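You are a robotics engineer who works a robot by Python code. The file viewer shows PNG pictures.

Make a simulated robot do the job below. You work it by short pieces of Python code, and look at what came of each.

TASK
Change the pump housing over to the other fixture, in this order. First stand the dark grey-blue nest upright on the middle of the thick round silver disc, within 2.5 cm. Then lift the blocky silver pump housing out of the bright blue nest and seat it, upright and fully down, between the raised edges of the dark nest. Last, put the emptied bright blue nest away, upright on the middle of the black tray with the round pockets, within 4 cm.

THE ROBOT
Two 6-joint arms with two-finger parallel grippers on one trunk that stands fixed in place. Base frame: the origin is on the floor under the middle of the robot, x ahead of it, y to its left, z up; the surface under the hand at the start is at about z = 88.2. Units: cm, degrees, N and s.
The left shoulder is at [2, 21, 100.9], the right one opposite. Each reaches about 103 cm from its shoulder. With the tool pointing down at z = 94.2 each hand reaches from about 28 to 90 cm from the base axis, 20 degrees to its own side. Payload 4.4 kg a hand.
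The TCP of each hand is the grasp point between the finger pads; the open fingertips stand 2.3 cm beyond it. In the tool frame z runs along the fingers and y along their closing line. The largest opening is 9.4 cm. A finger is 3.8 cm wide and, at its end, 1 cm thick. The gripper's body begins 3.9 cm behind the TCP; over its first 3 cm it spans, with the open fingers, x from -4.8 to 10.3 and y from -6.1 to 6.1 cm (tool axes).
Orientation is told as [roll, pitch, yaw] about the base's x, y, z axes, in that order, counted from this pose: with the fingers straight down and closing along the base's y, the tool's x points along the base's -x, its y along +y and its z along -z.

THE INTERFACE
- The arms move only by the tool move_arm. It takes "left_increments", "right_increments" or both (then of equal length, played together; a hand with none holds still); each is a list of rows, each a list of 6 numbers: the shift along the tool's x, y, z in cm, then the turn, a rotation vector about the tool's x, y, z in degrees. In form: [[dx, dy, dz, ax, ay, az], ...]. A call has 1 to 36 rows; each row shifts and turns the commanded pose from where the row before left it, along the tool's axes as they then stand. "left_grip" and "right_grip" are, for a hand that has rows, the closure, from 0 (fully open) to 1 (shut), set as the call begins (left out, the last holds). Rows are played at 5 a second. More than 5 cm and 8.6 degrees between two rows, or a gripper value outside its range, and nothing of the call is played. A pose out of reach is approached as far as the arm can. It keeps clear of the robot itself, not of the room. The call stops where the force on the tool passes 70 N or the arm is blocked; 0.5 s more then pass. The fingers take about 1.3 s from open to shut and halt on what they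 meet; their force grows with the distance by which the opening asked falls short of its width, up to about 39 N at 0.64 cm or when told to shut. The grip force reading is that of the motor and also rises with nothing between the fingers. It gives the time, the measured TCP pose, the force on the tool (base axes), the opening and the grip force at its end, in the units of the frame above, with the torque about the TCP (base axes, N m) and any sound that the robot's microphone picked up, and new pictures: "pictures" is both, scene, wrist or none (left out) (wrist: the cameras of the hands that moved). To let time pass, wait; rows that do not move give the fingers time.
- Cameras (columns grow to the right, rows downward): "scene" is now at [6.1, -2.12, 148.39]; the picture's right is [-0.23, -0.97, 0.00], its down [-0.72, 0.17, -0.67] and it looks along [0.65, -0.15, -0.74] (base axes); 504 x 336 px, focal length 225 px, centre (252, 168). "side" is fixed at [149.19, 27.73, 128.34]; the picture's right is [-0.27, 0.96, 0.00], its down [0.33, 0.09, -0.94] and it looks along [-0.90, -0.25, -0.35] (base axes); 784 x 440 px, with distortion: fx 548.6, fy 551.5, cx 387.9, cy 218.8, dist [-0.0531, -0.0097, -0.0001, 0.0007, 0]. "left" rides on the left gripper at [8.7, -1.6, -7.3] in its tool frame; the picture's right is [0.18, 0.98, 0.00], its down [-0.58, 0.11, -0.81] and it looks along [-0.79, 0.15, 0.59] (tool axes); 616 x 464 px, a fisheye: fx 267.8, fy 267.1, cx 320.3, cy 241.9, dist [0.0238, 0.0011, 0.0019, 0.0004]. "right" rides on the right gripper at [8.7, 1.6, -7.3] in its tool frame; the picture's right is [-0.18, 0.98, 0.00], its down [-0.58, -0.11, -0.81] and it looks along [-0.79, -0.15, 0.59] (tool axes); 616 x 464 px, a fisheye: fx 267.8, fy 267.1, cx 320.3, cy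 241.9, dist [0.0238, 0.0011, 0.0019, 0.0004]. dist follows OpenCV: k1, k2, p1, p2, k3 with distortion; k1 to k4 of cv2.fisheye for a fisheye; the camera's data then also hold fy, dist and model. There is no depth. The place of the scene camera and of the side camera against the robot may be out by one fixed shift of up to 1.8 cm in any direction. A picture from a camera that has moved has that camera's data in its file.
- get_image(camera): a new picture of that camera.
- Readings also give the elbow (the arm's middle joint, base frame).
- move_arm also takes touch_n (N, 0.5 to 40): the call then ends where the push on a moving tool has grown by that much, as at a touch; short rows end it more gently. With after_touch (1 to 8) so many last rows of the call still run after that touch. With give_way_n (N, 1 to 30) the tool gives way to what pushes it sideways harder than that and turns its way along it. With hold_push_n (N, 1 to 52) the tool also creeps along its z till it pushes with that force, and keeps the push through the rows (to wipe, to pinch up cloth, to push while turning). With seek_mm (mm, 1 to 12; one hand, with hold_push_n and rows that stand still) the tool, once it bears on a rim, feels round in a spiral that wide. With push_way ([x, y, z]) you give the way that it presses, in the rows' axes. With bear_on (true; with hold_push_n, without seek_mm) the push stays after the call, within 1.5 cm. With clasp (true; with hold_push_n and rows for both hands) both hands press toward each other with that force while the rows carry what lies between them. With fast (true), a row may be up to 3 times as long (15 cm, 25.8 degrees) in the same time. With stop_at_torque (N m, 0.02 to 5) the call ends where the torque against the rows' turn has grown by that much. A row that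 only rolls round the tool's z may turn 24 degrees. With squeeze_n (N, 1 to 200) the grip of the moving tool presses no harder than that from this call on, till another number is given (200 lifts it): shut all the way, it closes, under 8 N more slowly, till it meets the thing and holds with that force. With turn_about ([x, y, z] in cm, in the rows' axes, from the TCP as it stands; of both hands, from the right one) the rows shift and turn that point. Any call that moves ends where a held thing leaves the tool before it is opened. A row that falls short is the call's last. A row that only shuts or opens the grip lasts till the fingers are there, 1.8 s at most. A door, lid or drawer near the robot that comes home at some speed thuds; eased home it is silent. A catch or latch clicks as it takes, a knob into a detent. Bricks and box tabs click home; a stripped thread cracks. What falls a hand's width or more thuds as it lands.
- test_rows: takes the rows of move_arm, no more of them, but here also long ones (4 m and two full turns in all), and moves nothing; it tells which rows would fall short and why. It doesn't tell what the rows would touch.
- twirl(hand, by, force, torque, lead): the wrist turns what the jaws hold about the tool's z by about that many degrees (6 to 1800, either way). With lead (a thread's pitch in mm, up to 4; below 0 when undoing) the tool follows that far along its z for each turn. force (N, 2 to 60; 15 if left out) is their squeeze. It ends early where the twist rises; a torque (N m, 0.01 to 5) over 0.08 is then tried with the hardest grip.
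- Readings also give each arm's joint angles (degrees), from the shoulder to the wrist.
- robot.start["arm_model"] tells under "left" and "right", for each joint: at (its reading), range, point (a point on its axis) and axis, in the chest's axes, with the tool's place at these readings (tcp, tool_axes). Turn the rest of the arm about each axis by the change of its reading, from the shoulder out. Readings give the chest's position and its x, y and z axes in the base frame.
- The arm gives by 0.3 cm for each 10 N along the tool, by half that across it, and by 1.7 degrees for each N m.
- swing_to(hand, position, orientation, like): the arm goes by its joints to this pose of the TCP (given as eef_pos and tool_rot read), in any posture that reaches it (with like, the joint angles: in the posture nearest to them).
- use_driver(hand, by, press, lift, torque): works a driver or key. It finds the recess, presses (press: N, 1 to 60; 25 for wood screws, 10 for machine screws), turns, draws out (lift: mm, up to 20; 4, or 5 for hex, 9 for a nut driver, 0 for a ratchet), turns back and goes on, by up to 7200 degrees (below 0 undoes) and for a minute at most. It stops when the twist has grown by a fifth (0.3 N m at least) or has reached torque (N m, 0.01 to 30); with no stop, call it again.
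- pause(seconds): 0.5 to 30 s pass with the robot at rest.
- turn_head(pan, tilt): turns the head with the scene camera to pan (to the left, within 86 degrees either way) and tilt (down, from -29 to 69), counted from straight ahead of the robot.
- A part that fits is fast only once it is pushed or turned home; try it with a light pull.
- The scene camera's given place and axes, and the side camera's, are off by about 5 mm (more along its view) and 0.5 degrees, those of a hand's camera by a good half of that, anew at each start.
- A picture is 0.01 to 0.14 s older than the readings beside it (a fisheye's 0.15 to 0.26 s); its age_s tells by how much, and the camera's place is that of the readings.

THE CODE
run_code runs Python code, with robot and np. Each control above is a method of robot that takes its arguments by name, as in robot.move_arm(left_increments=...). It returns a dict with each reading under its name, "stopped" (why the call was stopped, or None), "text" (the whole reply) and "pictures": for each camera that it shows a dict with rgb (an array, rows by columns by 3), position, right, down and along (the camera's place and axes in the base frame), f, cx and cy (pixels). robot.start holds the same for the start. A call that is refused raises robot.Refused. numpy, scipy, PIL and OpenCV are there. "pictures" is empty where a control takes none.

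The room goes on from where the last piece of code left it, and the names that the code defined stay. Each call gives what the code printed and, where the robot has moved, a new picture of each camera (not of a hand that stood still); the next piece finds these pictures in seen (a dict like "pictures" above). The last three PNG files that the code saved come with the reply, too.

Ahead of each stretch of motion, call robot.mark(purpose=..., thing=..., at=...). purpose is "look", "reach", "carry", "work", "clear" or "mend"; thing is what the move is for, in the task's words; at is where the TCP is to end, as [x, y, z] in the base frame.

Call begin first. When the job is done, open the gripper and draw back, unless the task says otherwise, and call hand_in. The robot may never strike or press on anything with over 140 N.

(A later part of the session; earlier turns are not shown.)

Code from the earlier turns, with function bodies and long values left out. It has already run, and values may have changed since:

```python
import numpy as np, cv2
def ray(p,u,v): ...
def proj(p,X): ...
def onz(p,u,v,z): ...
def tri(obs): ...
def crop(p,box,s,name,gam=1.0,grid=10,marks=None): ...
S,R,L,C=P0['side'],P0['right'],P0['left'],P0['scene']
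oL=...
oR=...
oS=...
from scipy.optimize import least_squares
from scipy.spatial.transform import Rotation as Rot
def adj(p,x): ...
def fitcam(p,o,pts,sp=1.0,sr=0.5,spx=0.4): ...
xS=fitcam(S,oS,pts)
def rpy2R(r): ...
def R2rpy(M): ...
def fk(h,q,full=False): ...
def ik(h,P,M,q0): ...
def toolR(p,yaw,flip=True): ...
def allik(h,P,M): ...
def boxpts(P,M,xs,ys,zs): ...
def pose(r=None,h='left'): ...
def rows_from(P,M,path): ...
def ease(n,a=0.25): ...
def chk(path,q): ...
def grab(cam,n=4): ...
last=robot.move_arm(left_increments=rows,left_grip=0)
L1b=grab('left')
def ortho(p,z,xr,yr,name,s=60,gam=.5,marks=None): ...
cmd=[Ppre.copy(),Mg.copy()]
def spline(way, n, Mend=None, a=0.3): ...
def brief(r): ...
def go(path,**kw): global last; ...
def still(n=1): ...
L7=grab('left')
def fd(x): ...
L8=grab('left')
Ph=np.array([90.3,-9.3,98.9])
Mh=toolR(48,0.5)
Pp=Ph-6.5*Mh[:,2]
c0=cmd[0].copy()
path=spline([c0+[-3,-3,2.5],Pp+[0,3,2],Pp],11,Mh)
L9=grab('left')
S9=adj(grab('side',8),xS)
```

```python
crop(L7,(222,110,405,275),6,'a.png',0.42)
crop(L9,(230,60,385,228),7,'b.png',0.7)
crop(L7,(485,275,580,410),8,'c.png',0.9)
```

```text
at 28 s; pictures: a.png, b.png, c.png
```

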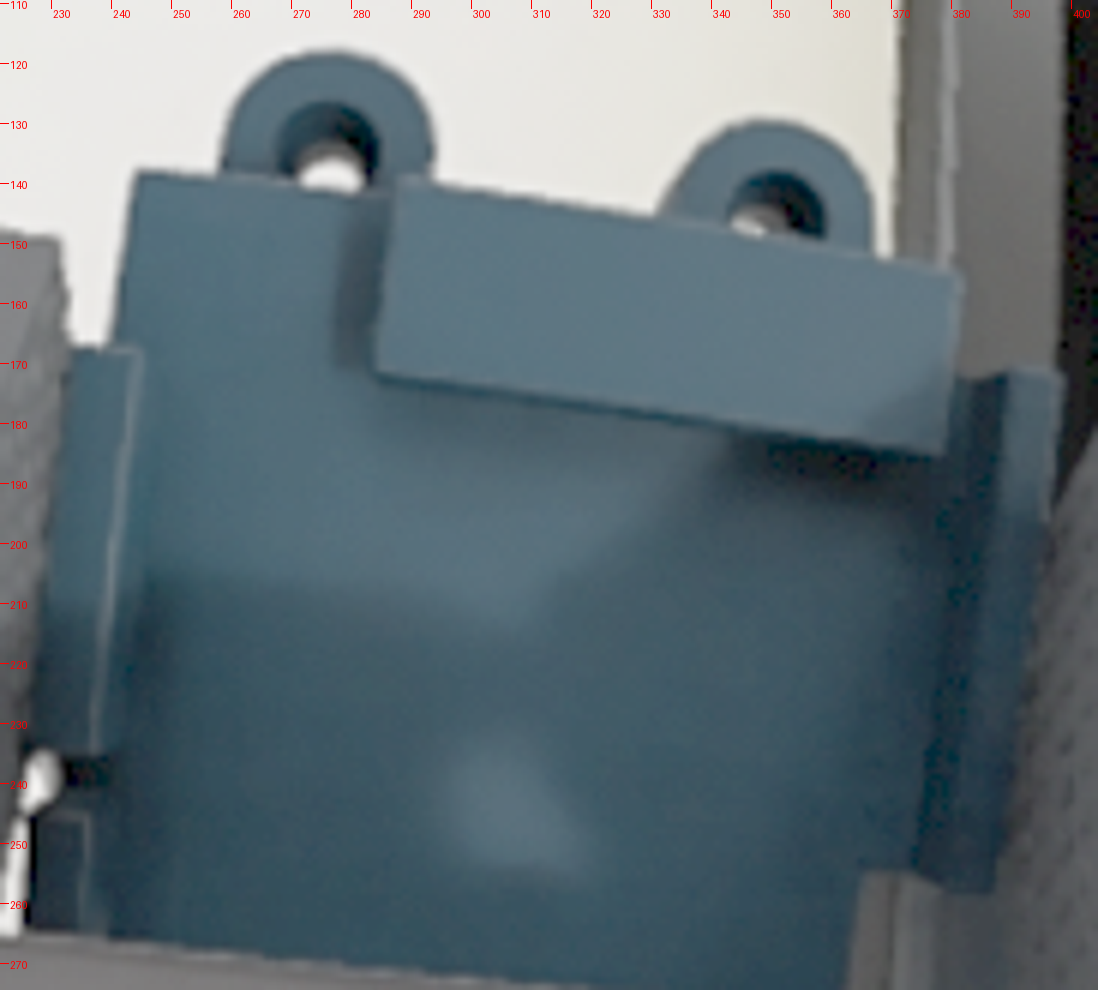

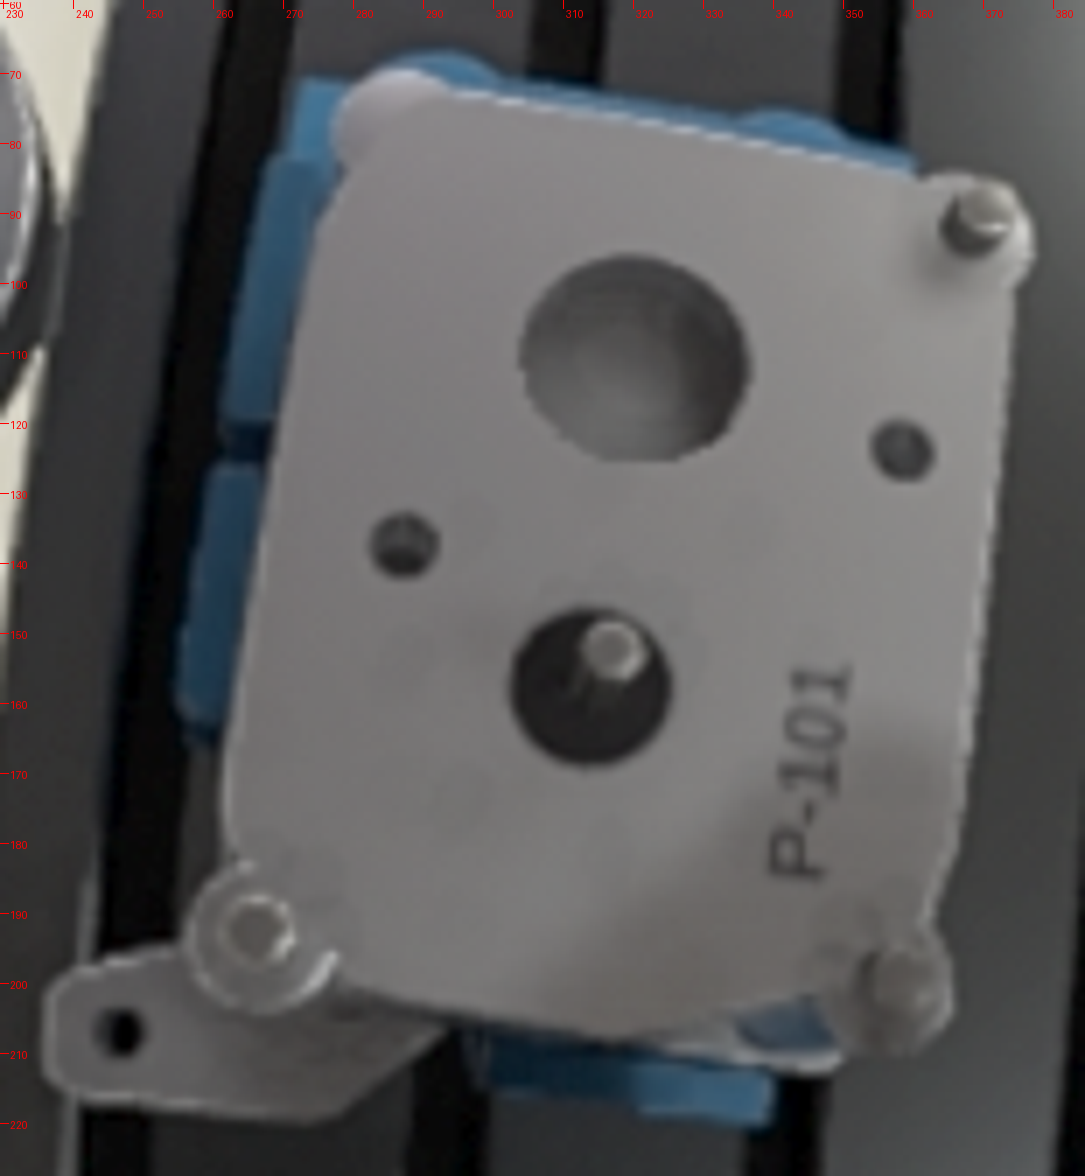

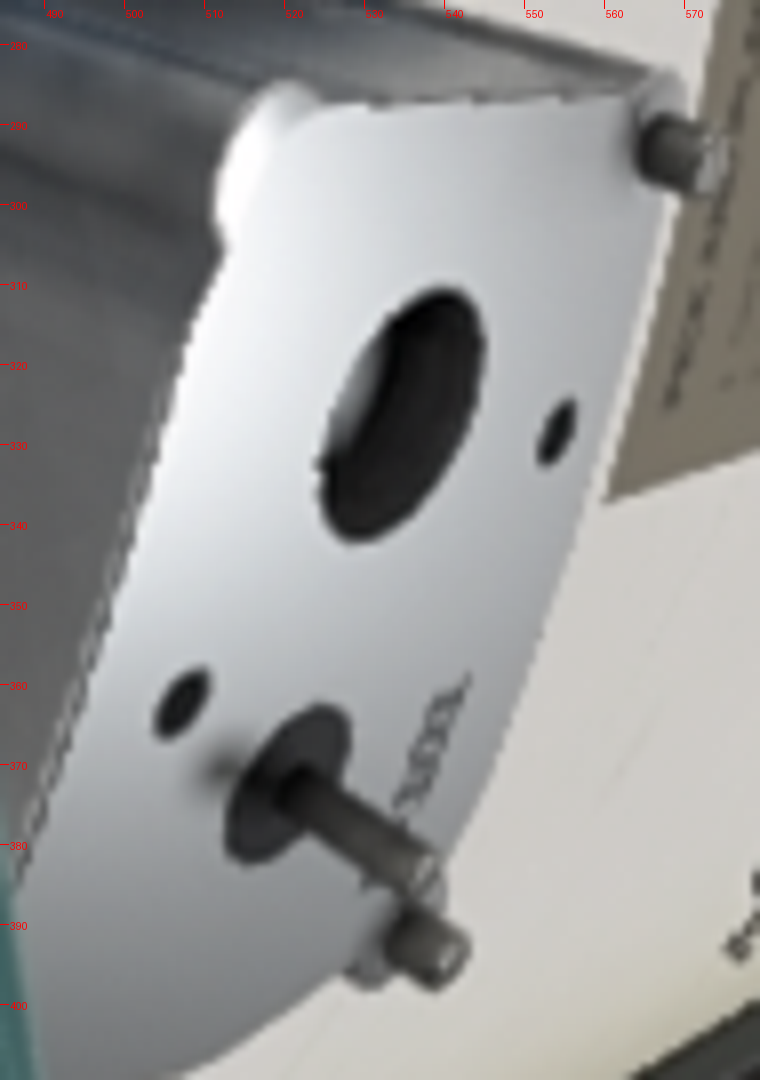

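```python
OB=[] # cam, obj, name, u, v, sigma
def add(cam,obj,d,s=.5):
    for k,(u,v) in d.items(): OB.append((cam,obj,k,u,v,s))
add('S','blue',dict(fA=(191.33,334.0),fB=(225.2,339.8),b1=(187.5,305.0),b2=(221.4,309.6),b3=(228.1,303.6),b4=(194.8,298.8),pF=(238.75,316.5),m1=(184.6,299.0),w1=(245.2,299.2),w2=(241.5,298.8),w3=(267.1,279.7)),.4)
add('S','dark',dict(fA=(270.5,360.3),fB=(309.2,368.0),b1=(266.0,327.5),b2=(305.3,334.7),b3=(311.3,327.3),b4=(273.3,320.5),pF=(325.2,343.7),m1=(262.3,320.7),m2=(281.3,302.3),m3=(284.3,302.7),w1=(330.3,323.8),w2=(326.3,323.3),w3=(349.7,300.0),w4=(346.3,299.5),l1=(312.3,280.7),l2=(333.3,283.5)),.4)
add('L8','dark',dict(b1=(337.8,105.8),b2=(276.6,95.8),b3=(273.6,114.6),b4=(336.4,124.4),pF=(249.1,95.8),m1=(348.8,115.4),m2=(341.9,171.2),m3=(336.2,170.4),w1=(242.5,110.1),w2=(248.8,110.4),w3=(229.6,190.1),w4=(236.4,190.8),l1=(312.4,250.1),l2=(273.5,245.5),fB=(270.8,98.9)))
add('L8','blue',dict(fB=(396.2,152.3),fA=(437.5,160.9),pF=(392.9,155.4),b2=(420.4,159.5),b1=(464.3,169.2),m1=(473.4,178.7)))
add('L7','blue',dict(fA=(490.2,215.5),fB=(444.7,207.8),b2=(481.9,227.3),b1=(526.5,233.2),b4=(524.5,255.9),b3=(479.5,252.3),m1=(534.7,246.2)))
add('L7','dark',dict(fB=(276.2,135.0),fA=(351.0,145.8),pF=(244.0,138.0),b2=(287.8,139.2),b1=(382.0,154.5),b3=(284.2,171.2),b4=(379.0,185.7),m1=(398.7,172.0),w2=(245.2,167.3),m2=(387.3,258.3)),.7)
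add('L9','dark',dict(b1=(215.1,30.0),b2=(164.5,30.0),b3=(158.3,45.0),b4=(209.75,45.0),pF=(145.1,34.9),m2=(207.0,82.5),m3=(201.6,82.1),w1=(131.6,43.1),w2=(136.1,43.0),w3=(110.75,108.1),w4=(115.1,109.0),l2=(137.4,154.4),l3=(138.6,149.4),l4=(171.4,151.1),l1=(170.5,156.3)))
add('L9','blue',dict(pF=(272.1,70.6),b1=(360.5,81.6),w1=(268.1,81.2),w3=(254.8,160.6),l1=(339.5,220.2),l2=(299.1,216.2),l4=(340.2,212.6)))
add('L1','d1',dict(l1=(379,165.5),l2=(338,160.5),l3=(340,153.5),l4=(379,159.5),m2=(398,91.5),m1=(397.5,46),w3=(291,104.5),w4=(297.5,105.5),b1=(386,38),b2=(329,26.3),b4=(386.3,52.5),b3=(327.5,41.3),pF=(299.5,26.7)),.7)
add('S','d1',dict(l1=(372,344.5),l2=(396.5,347.7),m2=(343.5,377.2),m1=(329.5,405),w3=(424,370.7),w4=(419,370),w2=(407.5,406.5),w1=(412.5,407),b1=(335,414),b2=(385.3,422.3),b4=(340.3,403.3),pF=(408.7,431.7)),.5)
add('L9','W',dict(h1=(287.2,137.4),h2=(358.4,123.9),big=(320.2,110.8),sh=(313.9,157.8),ear=(246.6,207.1),st=(316.9,152.4),pn=(358.8,200.2),pf=(370.2,89.5)),.35)
add('L7','W',dict(h1=(507.25,362.5),h2=(554.1,328.5),big=(534.9,326.4),sh=(520.5,372.4),st=(537.4,383.3),pn=(540.4,394.75),pf=(573.5,294.5)),.4)
add('L7','W',dict(F1=(530.6,258.4)),.8); add('S','W',dict(F1=(193.75,293.8),F2=(241,301.1)),.6); add('L8','W',dict(F2=(404.8,176.2)),.8)
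add('S','W',dict(big=(227.9,257.4),sh=(239.3,248.2)),.3); add('L8','W',dict(h2=(485,231.5)))
add('L1','W',dict(h1=tuple(proj(L1b,[90.25,-6.32,99.42])[0]),h2=tuple(proj(L1b,[91.77,-10.18,99.42])[0])),.4)
add('S','W',oS,.3); add('L0','W',oL,.35); add('R0','W',oR,.35)
CAM={'S':S,'L0':L,'R0':R,'L1':L1b,'L7':L7,'L8':L8,'L9':L9}
def camtool(p,r,h='left'):
    P_,M_=pose(r,h); return P_,M_
Lc=np.stack([L['right'],L['down'],L['along']],1); Ml0=rpy2R(robot.start['left_tool_rot']); RCT=Ml0.T@Lc; PCT=Ml0.T@(L['position']-np.array(robot.start['left_eef_pos']))
def handcam(p,he,dp):
    Rc=np.stack([p['right'],p['down'],p['along']],1); Mt=Rc@RCT.T; Pt_=p['position']-Mt@PCT
    Mt=Rot.from_rotvec(np.radians(dp[3:])).as_matrix()@Mt; Pt_=Pt_+dp[:3]
    Rc=Mt@Rot.from_rotvec(np.radians(he[3:])).as_matrix()@RCT
    q=dict(p); q['position']=Pt_+Mt@(PCT+he[:3]); q['right'],q['down'],q['along']=Rc.T; return q,Pt_,Mt
def bundle(OB,CAM,init):
    names=list(init); sizes=[len(init[n]) for n in names]; off=np.r_[0,np.cumsum(sizes)]
    def un(x): return {n:x[off[i]:off[i+1]] for i,n in enumerate(names)}
    def cams(v):
        return {c:(adj(CAM[c],v['c'+c]) if c in('S','R0') else handcam(CAM[c],v['he'],v['c'+c])[0]) for c in CAM}
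    def world(v,o,k):
        if o=='W': return v[('W',k)]
        t=v[o]; a=np.radians(t[3]); n=v[('N',k)]
        return t[:3]+np.array([n[0]*np.cos(a)-n[1]*np.sin(a),n[0]*np.sin(a)+n[1]*np.cos(a),n[2]])
    def f(x,raw=False):
        v=un(x); cs=cams(v); res=[]; lab=[]
        for c in CAM:
            ob=[o for o in OB if o[0]==c]
            e=proj(cs[c],[world(v,o[1],o[2]) for o in ob])-np.array([o[3:5] for o in ob])
            lab+=list(zip(ob,e)); res.append((e/np.array([o[5] for o in ob])[:,None]).ravel())
            sp,sr={'S':(1,.5),'R0':(.3,.4)}.get(c,(.08,.2)); res.append(np.r_[v['c'+c][:3]/sp,v['c'+c][3:]/sr])
        if raw: return lab
        res.append(np.r_[v['he'][:3]/.25,v['he'][3:]/.3])
        q,Pt_,Mt=handcam(L9,v['he'],np.zeros(6))
        res.append(((proj(q,Pt_+np.array([[1.9,-4.7,2.3],[1.9,4.7,2.3],[-1.9,-4.7,2.3],[-1.9,4.7,2.3]])@Mt.T)-np.array([[217.5,148],[421,179],[222.5,205],[392.7,225]]))/2.5).ravel())
        n=lambda k:v[('N',k)]
        res.append(np.r_[n('b1')-[4.2,-3.5,4.7],n('b2')[0]-n('b1')[0]]*100)
        return np.concatenate(res)
    r=least_squares(f,np.concatenate([init[n] for n in names]),loss='soft_l1',f_scale=2)
    v=un(r.x); cov=np.linalg.inv(r.jac.T@r.jac)
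    return v,cams(v),world,f(r.x,True),un(np.sqrt(np.diag(cov)))
N0=dict(fA=(5.4,-2.3,1.45),fB=(5.4,2.5,1.45),b1=(4.2,-3.5,4.7),b2=(4.2,1.4,4.7),b3=(2.6,1.4,4.7),b4=(2.6,-3.5,4.7),pF=(4.2,3.7,4.2),m1=(3.4,-4.3,5.1),m2=(-1,-4.3,5.1),m3=(-1,-3.9,5.1),w1=(2.5,3.7,5.4),w2=(2.5,3.2,5.4),w3=(-3.7,3.7,5.4),w4=(-3.7,3.2,5.4),l1=(-7.3,-3,5.3),l2=(-7.3,0,5.3),l3=(-6.8,0,5.3),l4=(-6.8,-3,5.3))
init={'he':np.zeros(6),'dark':np.array([96.5,3.4,90.6,-1.5]),'blue':np.array([92.8,-9.6,89.6,.8]),'d1':np.array([105,15,88.2,1.])}
for c in CAM: init['c'+c]=np.zeros(6)
for k in N0: init[('N',k)]=np.array(N0[k],float)
for k in {o[2] for o in OB if o[1]=='W'}:
    ob=[(CAM[o[0]],o[3],o[4]) for o in OB if o[1]=='W' and o[2]==k]; init[('W',k)]=tri(ob)[0]
V,CS,world,lab,SD=bundle(OB,CAM,init)
for k in V:
    if not(isinstance(k,tuple) and isinstance(k[1],tuple)): print(k,V[k].round(2),SD[k].round(2))
print('rms',np.sqrt(np.mean([e**2 for o,e in lab])).round(2),[(o[:3],e.round(1).tolist()) for o,e in lab if np.abs(e).max()>1])
```

```text
he [ 0.06  0.02 -0.03 -0.1   0.03 -0.16] [0.1  0.07 0.11 0.15 0.16 0.17]
dark [96.47  3.96 90.65 -1.66] [0.09 0.08 0.15 0.36]
blue [93.28 -8.75 90.12  0.69] [0.09 0.1  0.16 0.36]
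d1 [105.05  15.17  88.26   1.97] [0.11 0.09 0.17 0.37]
cS [-0.56  0.21 -0.18 -0.2   0.06 -0.33] [0.27 0.23 0.25 0.2  0.17 0.17]
cL0 [-0.02  0.04 -0.01  0.12 -0.01 -0.06] [0.08 0.08 0.08 0.16 0.18 0.15]
cR0 [ 0.27  0.49 -0.11  0.07  0.18 -0.07] [0.18 0.21 0.21 0.28 0.26 0.2 ]
cL1 [-0.03  0.05  0.08 -0.27  0.11  0.43] [0.07 0.07 0.07 0.18 0.18 0.16]
cL7 [-0.05 -0.07 -0.05  0.01 -0.04 -0.05] [0.06 0.05 0.06 0.15 0.16 0.12]
cL8 [ 0.01 -0.05  0.02  0.07  0.02 -0.15] [0.05 0.05 0.05 0.16 0.17 0.12]
cL9 [ 0.07 -0.01 -0.03  0.07 -0.12  0.01] [0.06 0.06 0.06 0.15 0.16 0.12]
('N', 'fA') [ 5.36 -2.62  1.3 ] [0.03 0.04 0.05]
('N', 'fB') [5.37 2.16 1.28] [0.03 0.04 0.05]
('N', 'b1') [ 4.2 -3.5  4.7] [0.01 0.01 0.01]
('N', 'b2') [4.2  1.36 4.71] [0.01 0.03 0.04]
('N', 'b3') [2.58 1.33 4.7 ] [0.03 0.03 0.04]
('N', 'b4') [ 2.55 -3.51  4.71] [0.03 0.03 0.04]
('N', 'pF') [4.22 3.66 4.07] [0.04 0.04 0.04]
('N', 'm1') [ 3.39 -4.4   4.99] [0.03 0.03 0.04]
('N', 'm2') [-1.15 -4.38  4.99] [0.04 0.04 0.05]
('N', 'm3') [-1.17 -3.95  5.02] [0.04 0.04 0.05]
('N', 'w1') [2.42 3.64 5.49] [0.04 0.04 0.04]
('N', 'w2') [2.42 3.16 5.46] [0.04 0.04 0.04]
('N', 'w3') [-3.7   3.64  5.27] [0.05 0.06 0.05]
('N', 'w4') [-3.71  3.15  5.27] [0.05 0.06 0.05]
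('N', 'l1') [-7.35 -2.97  5.17] [0.05 0.07 0.06]
('N', 'l2') [-7.37 -0.03  5.16] [0.05 0.07 0.06]
('N', 'l3') [-6.91 -0.07  5.21] [0.06 0.08 0.1 ]
('N', 'l4') [-6.86 -2.97  5.17] [0.06 0.07 0.09]
('W', 'h2') [ 91.91 -11.37  99.32] [0.09 0.1  0.15]
('W', 'st') [ 89.32  -8.99 100.77] [0.09 0.09 0.15]
('W', 'ear') [86.01 -4.99 95.32] [0.08 0.08 0.15]
('W', 'sh') [89.31 -8.99 99.35] [0.09 0.09 0.15]
('W', 'F2') [95.61 -5.72 95.28] [0.1  0.11 0.17]
('W', 'pn') [ 87.2  -11.82  99.85] [0.09 0.1  0.16]
('W', 'pf') [ 94.21 -11.75  99.86] [0.09 0.1  0.15]
('W', 'h1') [90.3  -7.29 99.33] [0.08 0.08 0.15]
('W', 'big') [92.3  -8.97 99.32] [0.09 0.09 0.15]
('W', 'F1') [ 95.77 -12.33  95.41] [0.11 0.14 0.18]
rms 0.28 [(('L9', 'dark', 'l1'), [-0.2, 1.3]), (('L9', 'blue', 'w3'), [0.5, -1.5]), (('L9', 'blue', 'l2'), [0.4, -1.1])]
at 28 s; pictures: none, as the robot has not moved
```

```python
def toN(t,X):
    return Rot.from_euler('z',-t[3],degrees=True).apply(np.array(X)-t[:3])
def frN(t,X):
    return Rot.from_euler('z',t[3],degrees=True).apply(np.array(X))+t[:3]
HN={k[1]:toN(V['blue'],V[k]) for k in V if isinstance(k,tuple) and k[0]=='W' and isinstance(k[1],str)}
print({k:v.round(2) for k,v in HN.items()})
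for u,v in [(340,212.0),(347,212.5),(325,210)]: print('flange near edge',toN(V['blue'],onz(CS['L9'],u,v,95.32)).round(2))
Ph=np.array([90.55,-9.3,99.25]); Mh=toolR(48,0.6)
robot.mark(purpose='reach',thing='pump housing',at=Ph.tolist())
go(spline([Ph],8,Mh),left_grip=0.15)
L10=grab('left'); S10=adj(grab('side'),xS); r10=last
crop(S10,(170,200,310,365),6,'a.png',0.7)
ortho(handcam(L10,V['he'],np.zeros(6))[0],99.33,(84,99),(-16,-3),'b.png',gam=.7)
```

```text
{'h2': array([-1.4, -2.6,  9.2]), 'st': array([-3.96, -0.2 , 10.65]), 'ear': array([-7.22,  3.85,  5.2 ]), 'sh': array([-3.97, -0.2 ,  9.23]), 'F2': array([2.37, 2.99, 5.16]), 'pn': array([-6.11, -3.  ,  9.73]), 'pf': array([ 0.9 , -3.02,  9.74]), 'h1': array([-2.96,  1.49,  9.21]), 'big': array([-0.98, -0.21,  9.2 ]), 'F1': array([ 2.45, -3.62,  5.29])}
flange near edge [-6.79 -2.95  5.2 ]
flange near edge [-6.76 -3.48  5.2 ]
flange near edge [-6.78 -1.83  5.2 ]
{'stopped': None, 'clock': 30.2, 'left_eef_pos': [90.6, -9.27, 99.31], 'left_tool_rot': [0.0, 47.8, -179.6], 'left_wrist_force': [0.4, 0.3, 0.0], 'left_wrist_torque': [-0.02, 0.02, -0.03], 'left_gripper_width': 8.0, 'left_grip_force': 0.1, 'left_joint angles': [-24.6, 70.5, 0.0, 54.5, -70.5, 33.7, -109.5]}
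meas-cmd [0.05 0.03 0.06]
at 30 s; pictures: scene, left, side, a.png, b.png
```

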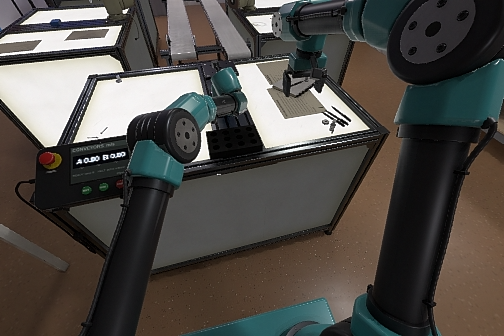

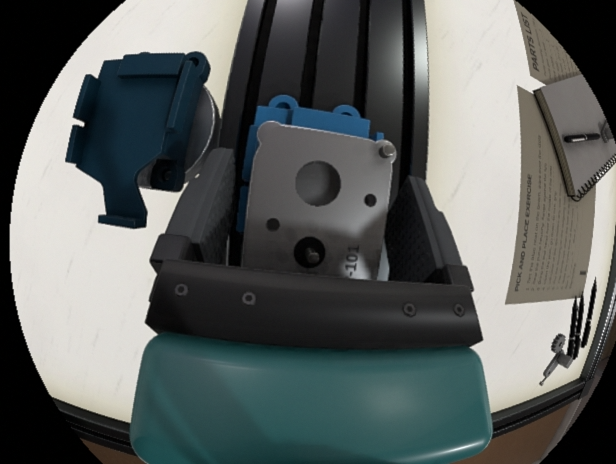

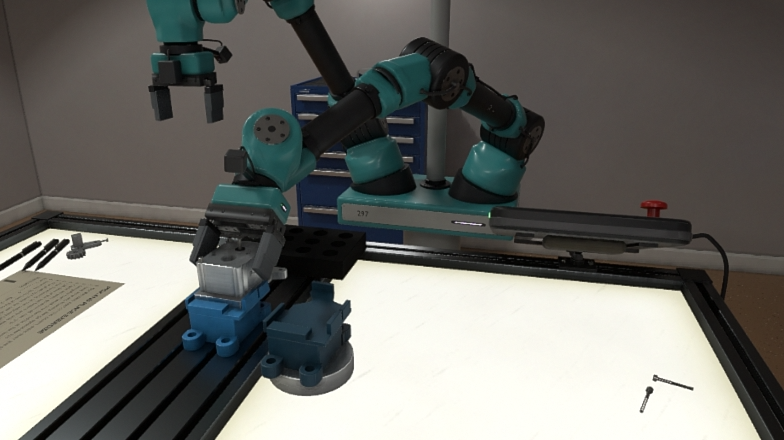

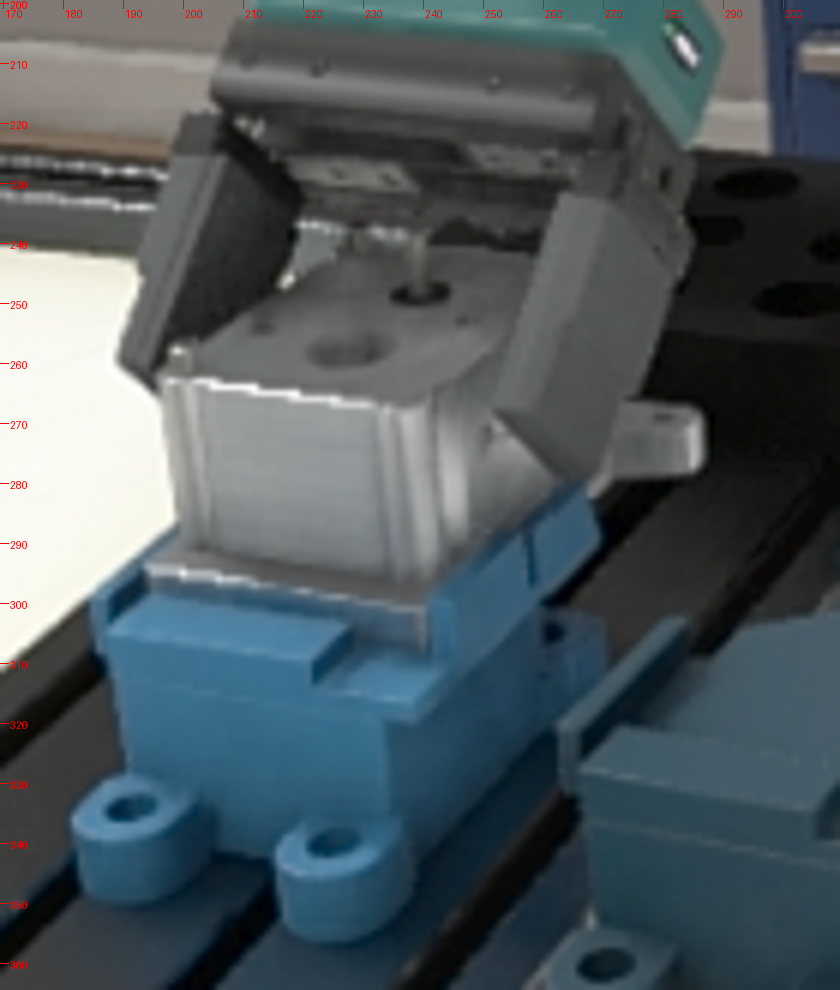

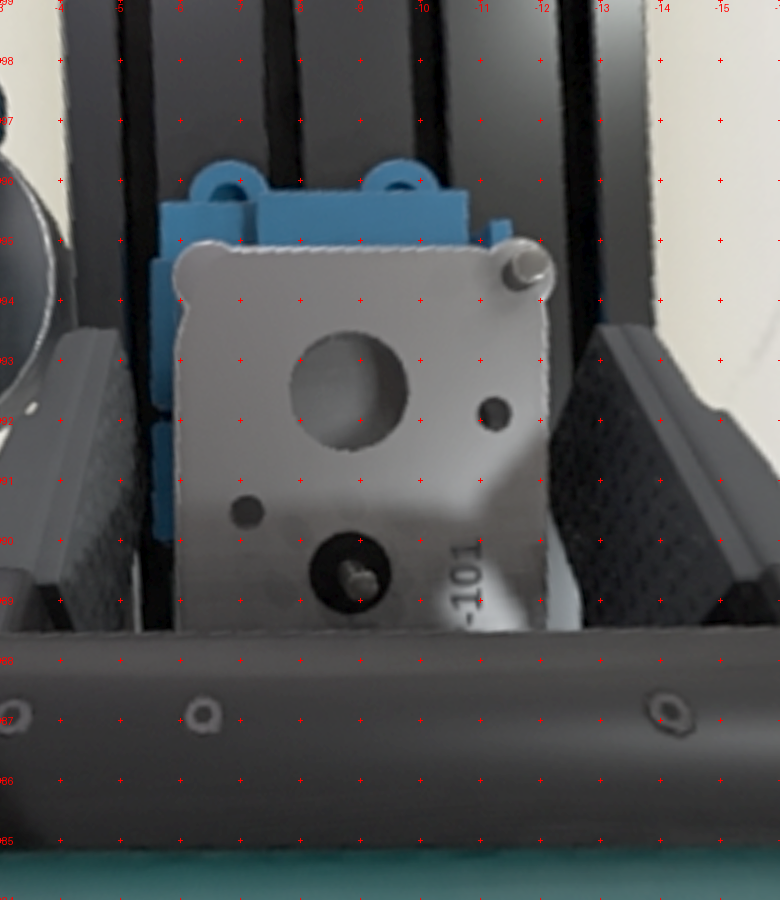

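```python
seatP=frN(V['dark'],toN(V['blue'],Ph)+[0.02,-0.08,0]); dyaw=V['dark'][3]-V['blue'][3]
seatM=Rot.from_euler('z',dyaw,degrees=True).as_matrix()@Mh
print(seatP.round(2),dyaw)
robot.mark(purpose='carry',thing='pump housing',at=seatP.round(1).tolist())
go(still(1),left_grip=1,squeeze_n=200)
r11=last; L11=grab('left'); S11=adj(grab('side'),xS)
w=last['left_gripper_width']
if 5.7<w<6.5:
    c0=cmd[0].copy(); top=c0+[0,0,2.0]
    up=[(c0+[0,0,z],cmd[1]) for z in (.1,.35,.75,1.3,2.0)]
    cmd_keep=[cmd[0].copy(),cmd[1].copy()]; cmd[0]=top
    hov=seatP+[0,0,2.0]
    rest=spline([top+[0,0,2.5],hov+[0,-1,2.2],hov],13,seatM,a=.3)
    # keep the speed up at the join
    W=np.array([top]+[p for p,_ in rest]); d=np.r_[0,np.cumsum(np.linalg.norm(np.diff(W,axis=0),axis=1))]
    v=np.array([.85,1.1,1.4,1.6,1.7,1.7,1.7,1.6,1.4,1.1,.75,.4,.15]); s=np.cumsum(v)/v.sum()
    fine=spline([top+[0,0,2.5],hov+[0,-1,2.2],hov],200,seatM,a=1e-3)
    rest=[fine[min(199,int(round(x*200))-1)] for x in s]
    cmd[0],cmd[1]=cmd_keep
    for P_,_ in up+rest: print(P_.round(2),end=' ')
    print()
    go(up+rest)
L12=grab('left'); S12=adj(grab('side',8),xS); r12=last
crop(S12,(250,235,370,390),7,'a.png',0.6)
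crop(L12,(225,85,415,285),5,'b.png',0.5)
crop(L11,(225,85,415,285),5,'c.png',0.6)
```

```text
[93.74  3.44 99.78] -2.347970193768628
{'stopped': None, 'clock': 31.4, 'left_eef_pos': [90.59, -9.31, 99.31], 'left_tool_rot': [0.0, 47.8, -179.3], 'left_wrist_force': [0.2, 0.2, -0.5], 'left_wrist_torque': [0.02, -0.02, 0.01], 'left_gripper_width': 6.2, 'left_grip_force': 39.3, 'left_joint angles': [-24.7, 70.6, 0.0, 54.4, -70.6, 34.0, -109.2]}
meas-cmd [ 0.04 -0.01  0.06]
[90.55 -9.3  99.35] [90.55 -9.3  99.6 ] [ 90.55  -9.3  100.  ] [ 90.55  -9.3  100.55] [ 90.55  -9.3  101.25] [ 90.64  -8.97 101.93] [ 90.86  -8.16 102.44] [ 91.17  -6.98 102.83] [ 91.55  -5.57 103.09] [ 91.95  -4.06 103.24] [ 92.34  -2.55 103.29] [ 92.73  -1.04 103.24] [ 93.09   0.4  103.09] [ 93.38   1.61 102.84] [ 93.59   2.53 102.52] [ 93.7    3.13 102.16] [ 93.73   3.37 101.9 ] [ 93.74   3.44 101.78] 
{'stopped': None, 'clock': 35.3, 'left_eef_pos': [93.73, 3.41, 101.9], 'left_tool_rot': [0.0, 47.7, 178.6], 'left_wrist_force': [-0.9, -0.3, -7.1], 'left_wrist_torque': [0.0, 0.02, 0.0], 'left_gripper_width': 6.2, 'left_grip_force': 38.5, 'left_joint angles': [-17.0, 65.0, 0.0, 55.4, -62.0, 28.4, -125.0]}
meas-cmd [-0.01 -0.03  0.12]
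at 35 s; pictures: scene, left, side, a.png, b.png, c.png
```

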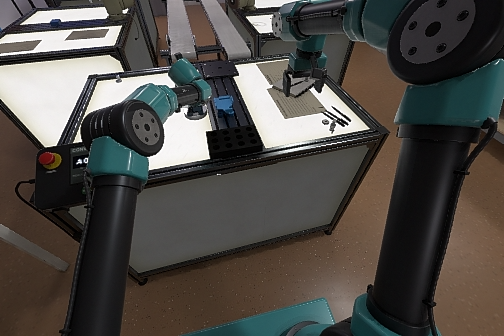

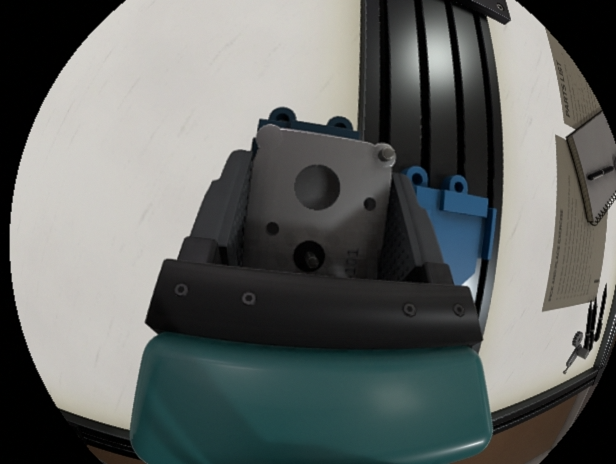

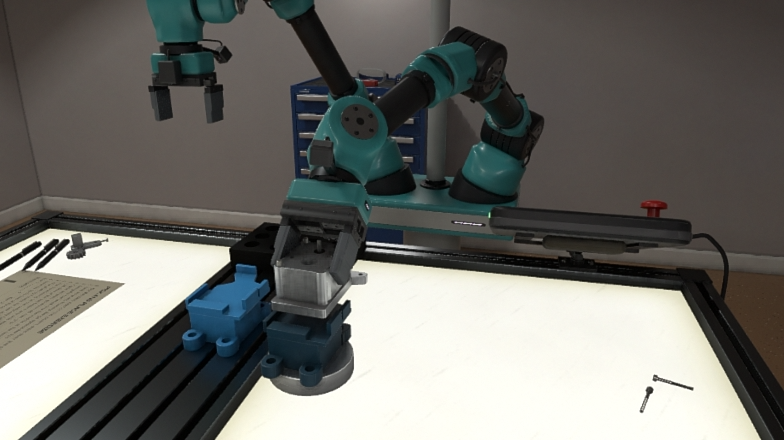

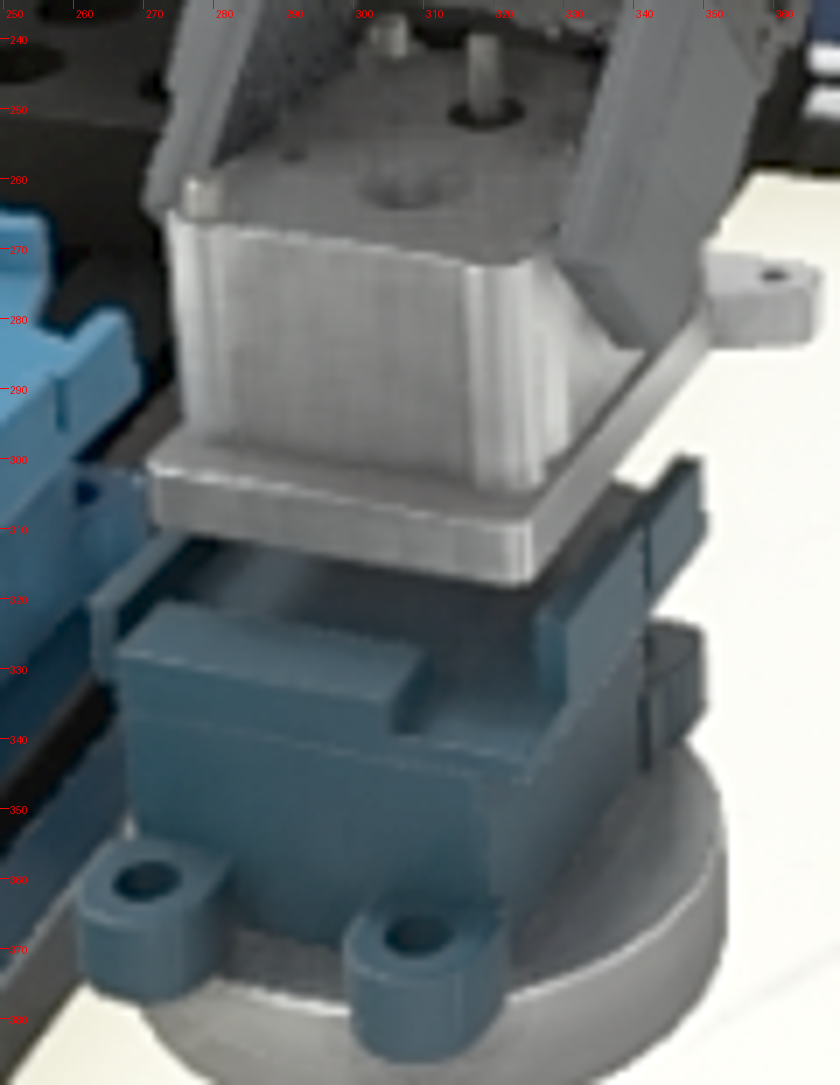

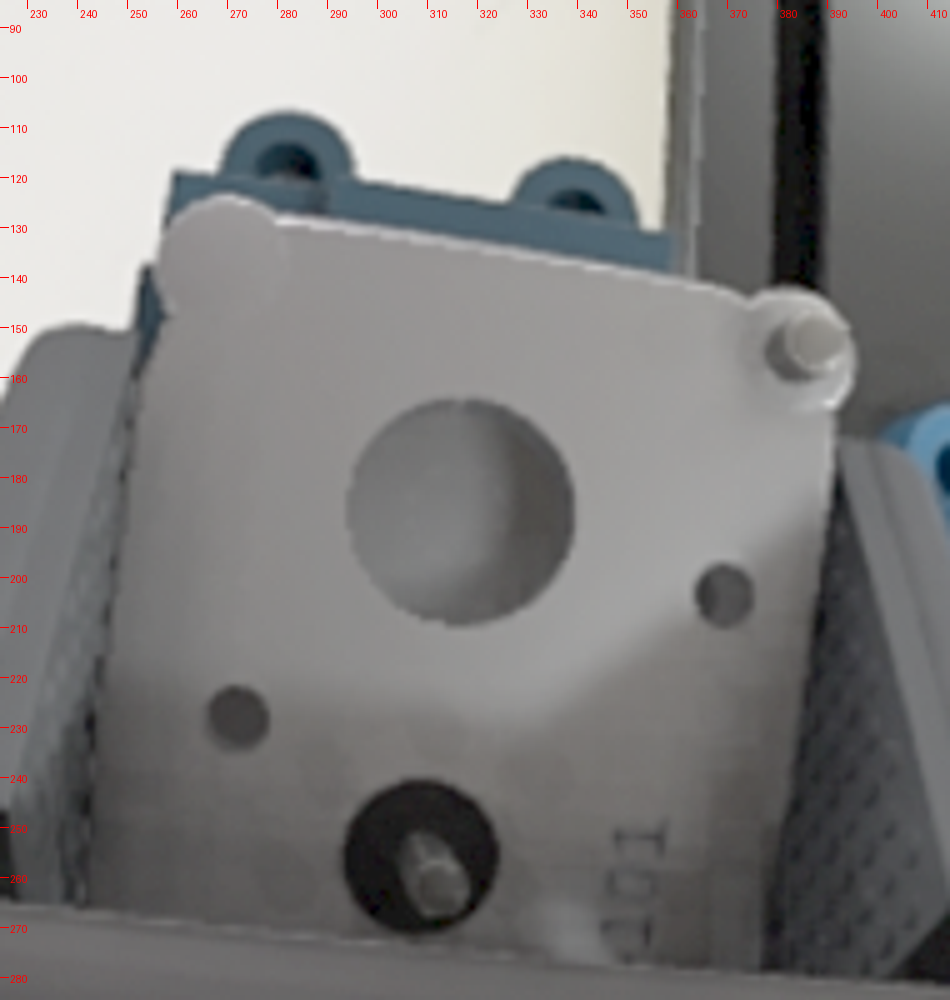

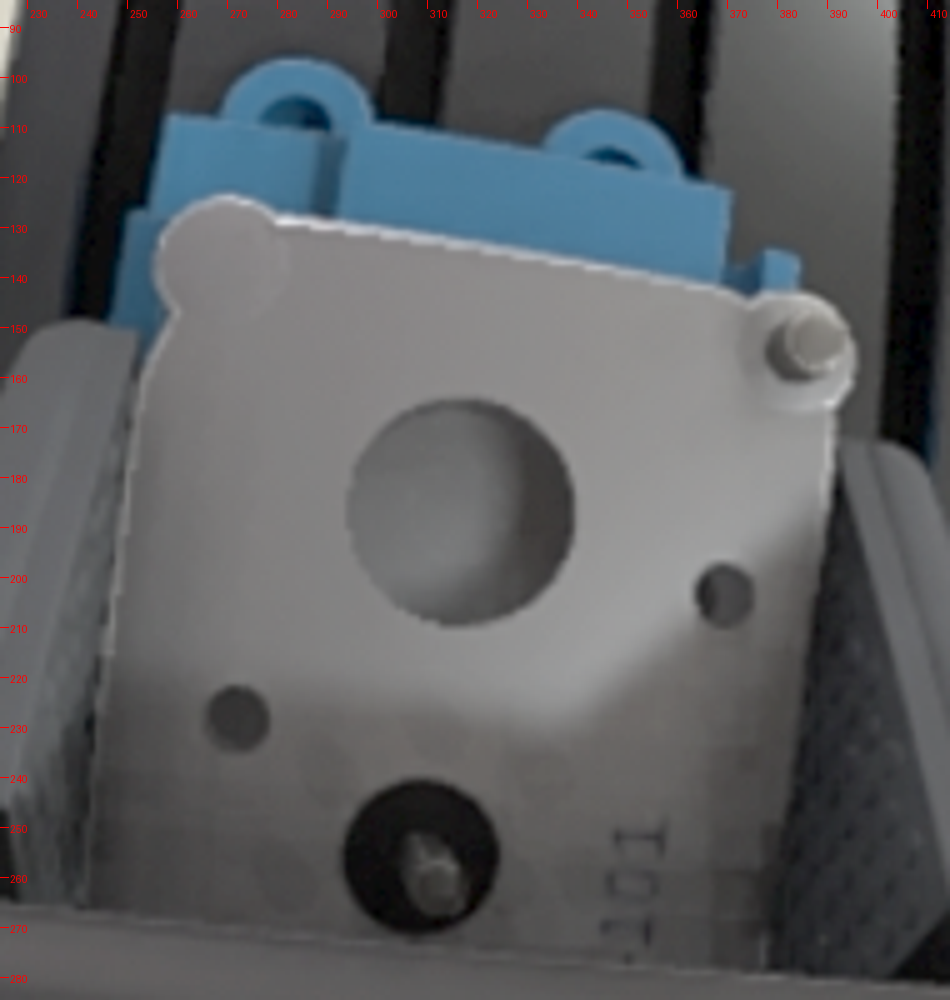

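```python
crop(L12,(400,160,505,270),9,'a.png',0.7)
crop(L12,(245,100,370,165),9,'b.png',0.45)
crop(L11,(242,90,392,155),8,'c.png',0.7)
```

```text
at 35 s; pictures: a.png, b.png, c.png
```

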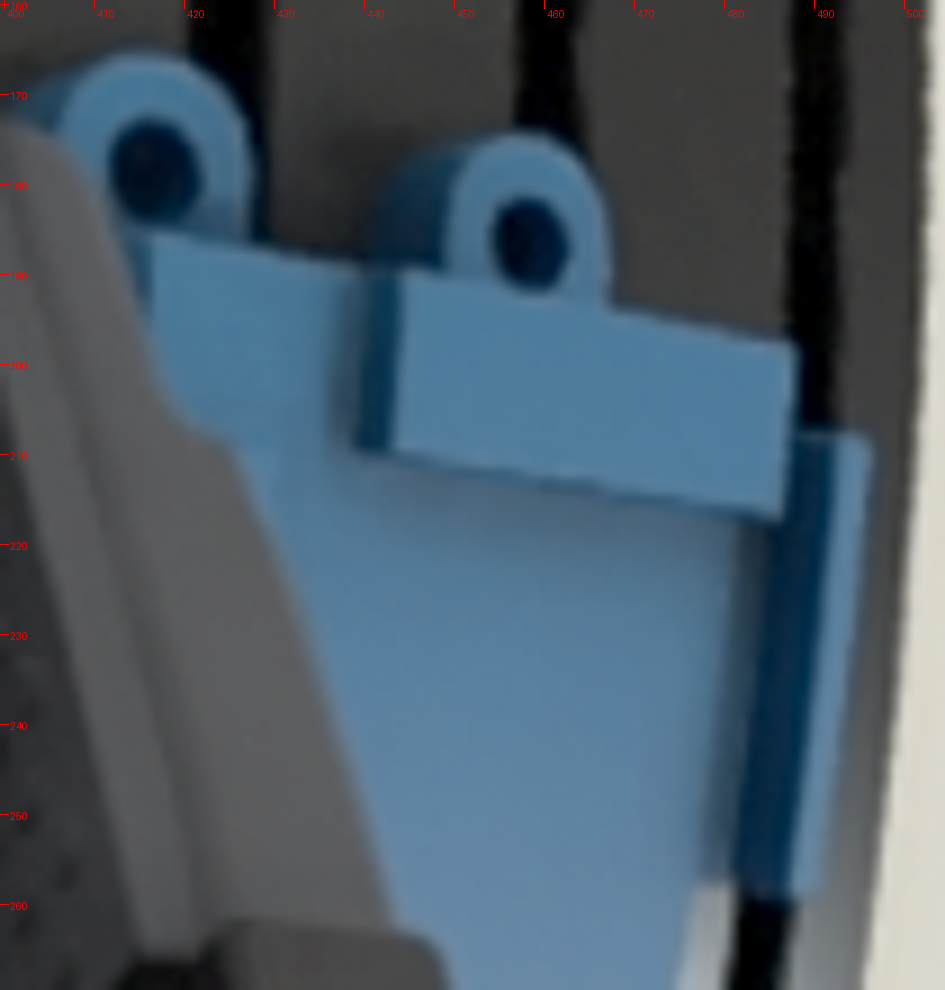

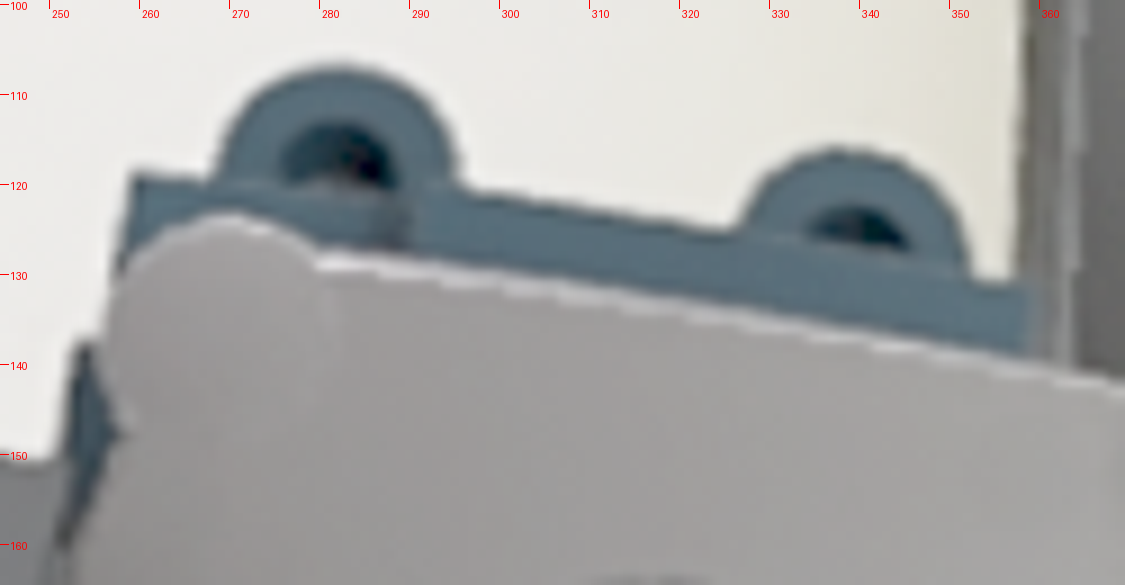

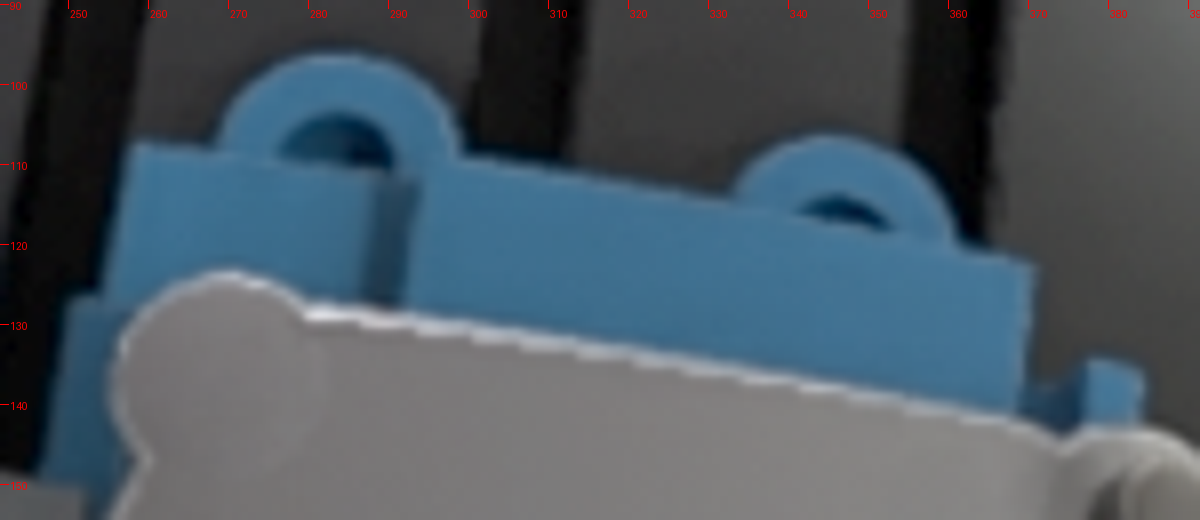

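```python
def fithand(p,obs,sp=.12,sr=.25):
    def f(x):
        q=handcam(p,V['he'],x)[0]
        return np.r_[((proj(q,[world(V,o,k) for o,k,_ in obs])-np.array([uv for _,_,uv in obs]))/.4).ravel(),x[:3]/sp,x[3:]/sr]
    r=least_squares(f,np.zeros(6),loss='soft_l1',f_scale=2); print('dp',r.x.round(2),'res',(r.fun[:-6]*.4).round(1)); return handcam(p,V['he'],r.x)
ob=lambda o,d:[(o,k,v) for k,v in d.items()]
o12=ob('blue',dict(fB=(416.7,178.4),fA=(458.4,186.8),pF=(416.4,185.1),b2=(444.2,190.1),b3=(443.1,209.5),b1=(488.1,197.6),b4=(486.5,217.3),m1=(496.4,208.4),m2=(490.1,259.5)))+ob('dark',dict(pF=(259.3,118.4),b1=(358.9,130.9),fB=(282.1,119.5),fA=(339.5,128.2),w1=(252.8,137.3)))
o11=ob('blue',dict(pF=(257.9,107.1),b1=(371.0,122.25),b2=(294,108.5),m1=(384.4,135.25),w1=(249.6,126.5),fB=(283.75,110.75),fA=(346.9,120.75)))
hw=dict(big=(316.7,186.9),h1=(272.1,228.1),h2=(369.3,203.5),sh=(308.7,255.9),pf=(387.9,152.9))
c11,P11,M11=fithand(L11,o11+ob('W',hw)); c12,P12,M12=fithand(L12,o12)
print('TCP in blue',toN(V['blue'],P11).round(2),R2rpy(Rot.from_euler('z',-V['blue'][3],degrees=True).as_matrix()@M11).round(2))
print('TCP in dark',toN(V['dark'],P12).round(2),R2rpy(Rot.from_euler('z',-V['dark'][3],degrees=True).as_matrix()@M12).round(2))
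Sc=dict(CS['S'])
hs=dict(ear=(359.9,273.8),sh=(318.9,250.5),h2=(291.4,256.5),F1=(270.6,300.6),F2=(325.4,308.9),big=(308.5,261.4))
cen=np.array([-2.2,-.3,4.1])
def hp(x,k): return frN(V['dark'],Rot.from_rotvec(np.radians(x[3:])).apply(HN[k]-cen)+cen+x[:3])
def f(x): return np.r_[((proj(c12,[hp(x,k) for k in hw])-np.array(list(hw.values())))/.4).ravel(),((proj(Sc,[hp(x,k) for k in hs])-np.array(list(hs.values())))/.4).ravel()]
r=least_squares(f,[0,0,2,0,0,0]); print('housing vs. its old seat',r.x.round(2),(r.fun*.4).round(1))
# same through the hand's motion
for k,n in dict(farP=(2.41,3.0,4.1),farM=(2.41,-3.62,4.1),nearM=(-6.78,-3.62,4.1),nearP=(-3.7,3.0,4.1)).items():
    X=P12+M12@(M11.T@(frN(V['blue'],n)-P11)); print(k,toN(V['dark'],X).round(2),(Rot.from_rotvec(np.radians(r.x[3:])).apply(np.array(n)-cen)+cen+r.x[:3]).round(2))
```

```text
dp [ 0.01 -0.13 -0.15  0.55 -0.12  0.05] res [-0.3  0.6 -0.6 -0.1 -0.1  0.  -0.3  0.3  0.9  0.7 -0.1 -0.8 -0.1 -0.7  0.7 -0.4 -0.4 -0.3  0.2  0.5 -0.3 -0.2  0.5  0.3]
dp [-0.06  0.06  0.15  0.19 -0.13 -0.07] res [ 0.3 -0.   0.3 -0.4 -0.2  0.7  0.2 -0.4 -0.   0.2 -0.4  0.7 -0.  -0.4 -0.3  0.3  0.3 -0.3 -0.5  0.1  0.4  0.4 -0.  -0.3 -0.2 -0.1  0.  -0.4]
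TCP in blue [-2.71 -0.31  9.17] [ -0.81  47.84 179.42]
TCP in dark [-2.73 -0.39 11.36] [ -0.32  47.83 179.82]
housing vs. its old seat [ 0.05 -0.06  2.    0.46 -0.76  0.76] [ 0.3  0.1  0.4  0.1 -0.9 -0.   0.2 -0.8 -1.2  0.5 -0.  -0.2 -0.4 -0.3 -0.5 -0.  -0.2 -0.4 -0.9 -0.3 -0.3 -1.3]
farP [2.39 2.89 6.27] [2.42 3.   6.19]
farM [ 2.39 -3.73  6.31] [ 2.51 -3.62  6.14]
nearM [-6.79 -3.73  6.31] [-6.68 -3.74  6.02]
nearP [-3.72  2.89  6.28] [-3.69  2.92  6.11]
at 35 s; pictures: none, as the robot has not moved
```

```python
c0=cmd[0].copy()
zs=np.cumsum([.2,.3,.3,.3,.3,.25,.2,.15,.15,.15,.15,.15])
path=[(c0+[-.02,0,-z],cmd[1]) for z in zs]
go(path,touch_n=6)
r13=last
L13=grab('left'); S13=adj(grab('side',8),xS)
crop(S13,(250,245,375,390),7,'a.png',0.6)
crop(L13,(225,85,415,285),5,'b.png',0.5)
print('fk',fk('left',last['left_joint angles'])[0].round(2),fk('left',r11['left_joint angles'])[0].round(2),fk('left',r12['left_joint angles'])[0].round(2))
```

```text
{'stopped': "stopped in row 8 (left hand): the force on the tool changed by as much as was asked; the commanded pose now lies on the row's line, as far along as the tool got", 'clock': 37.4, 'left_eef_pos': [93.78, 3.52, 100.48], 'left_tool_rot': [0.0, 48.3, 178.6], 'left_wrist_force': [-0.1, -0.4, -6.2], 'left_wrist_torque': [-0.01, -0.03, 0.04], 'left_gripper_width': 6.2, 'left_grip_force': 38.7, 'left_joint angles': [-16.3, 65.2, 0.0, 57.5, -66.8, 26.6, -120.3]}
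>> stopped in row 8 (left hand): the force on the tool changed by as much as was asked; the commanded pose now lies on the row's line, as far along as the tool got
meas-cmd [0. 0. 0.]
fk [ 93.73   3.31 100.45] [90.51 -9.4  99.24] [ 93.75   3.32 101.84]
at 37 s; pictures: scene, left, side, a.png, b.png
```

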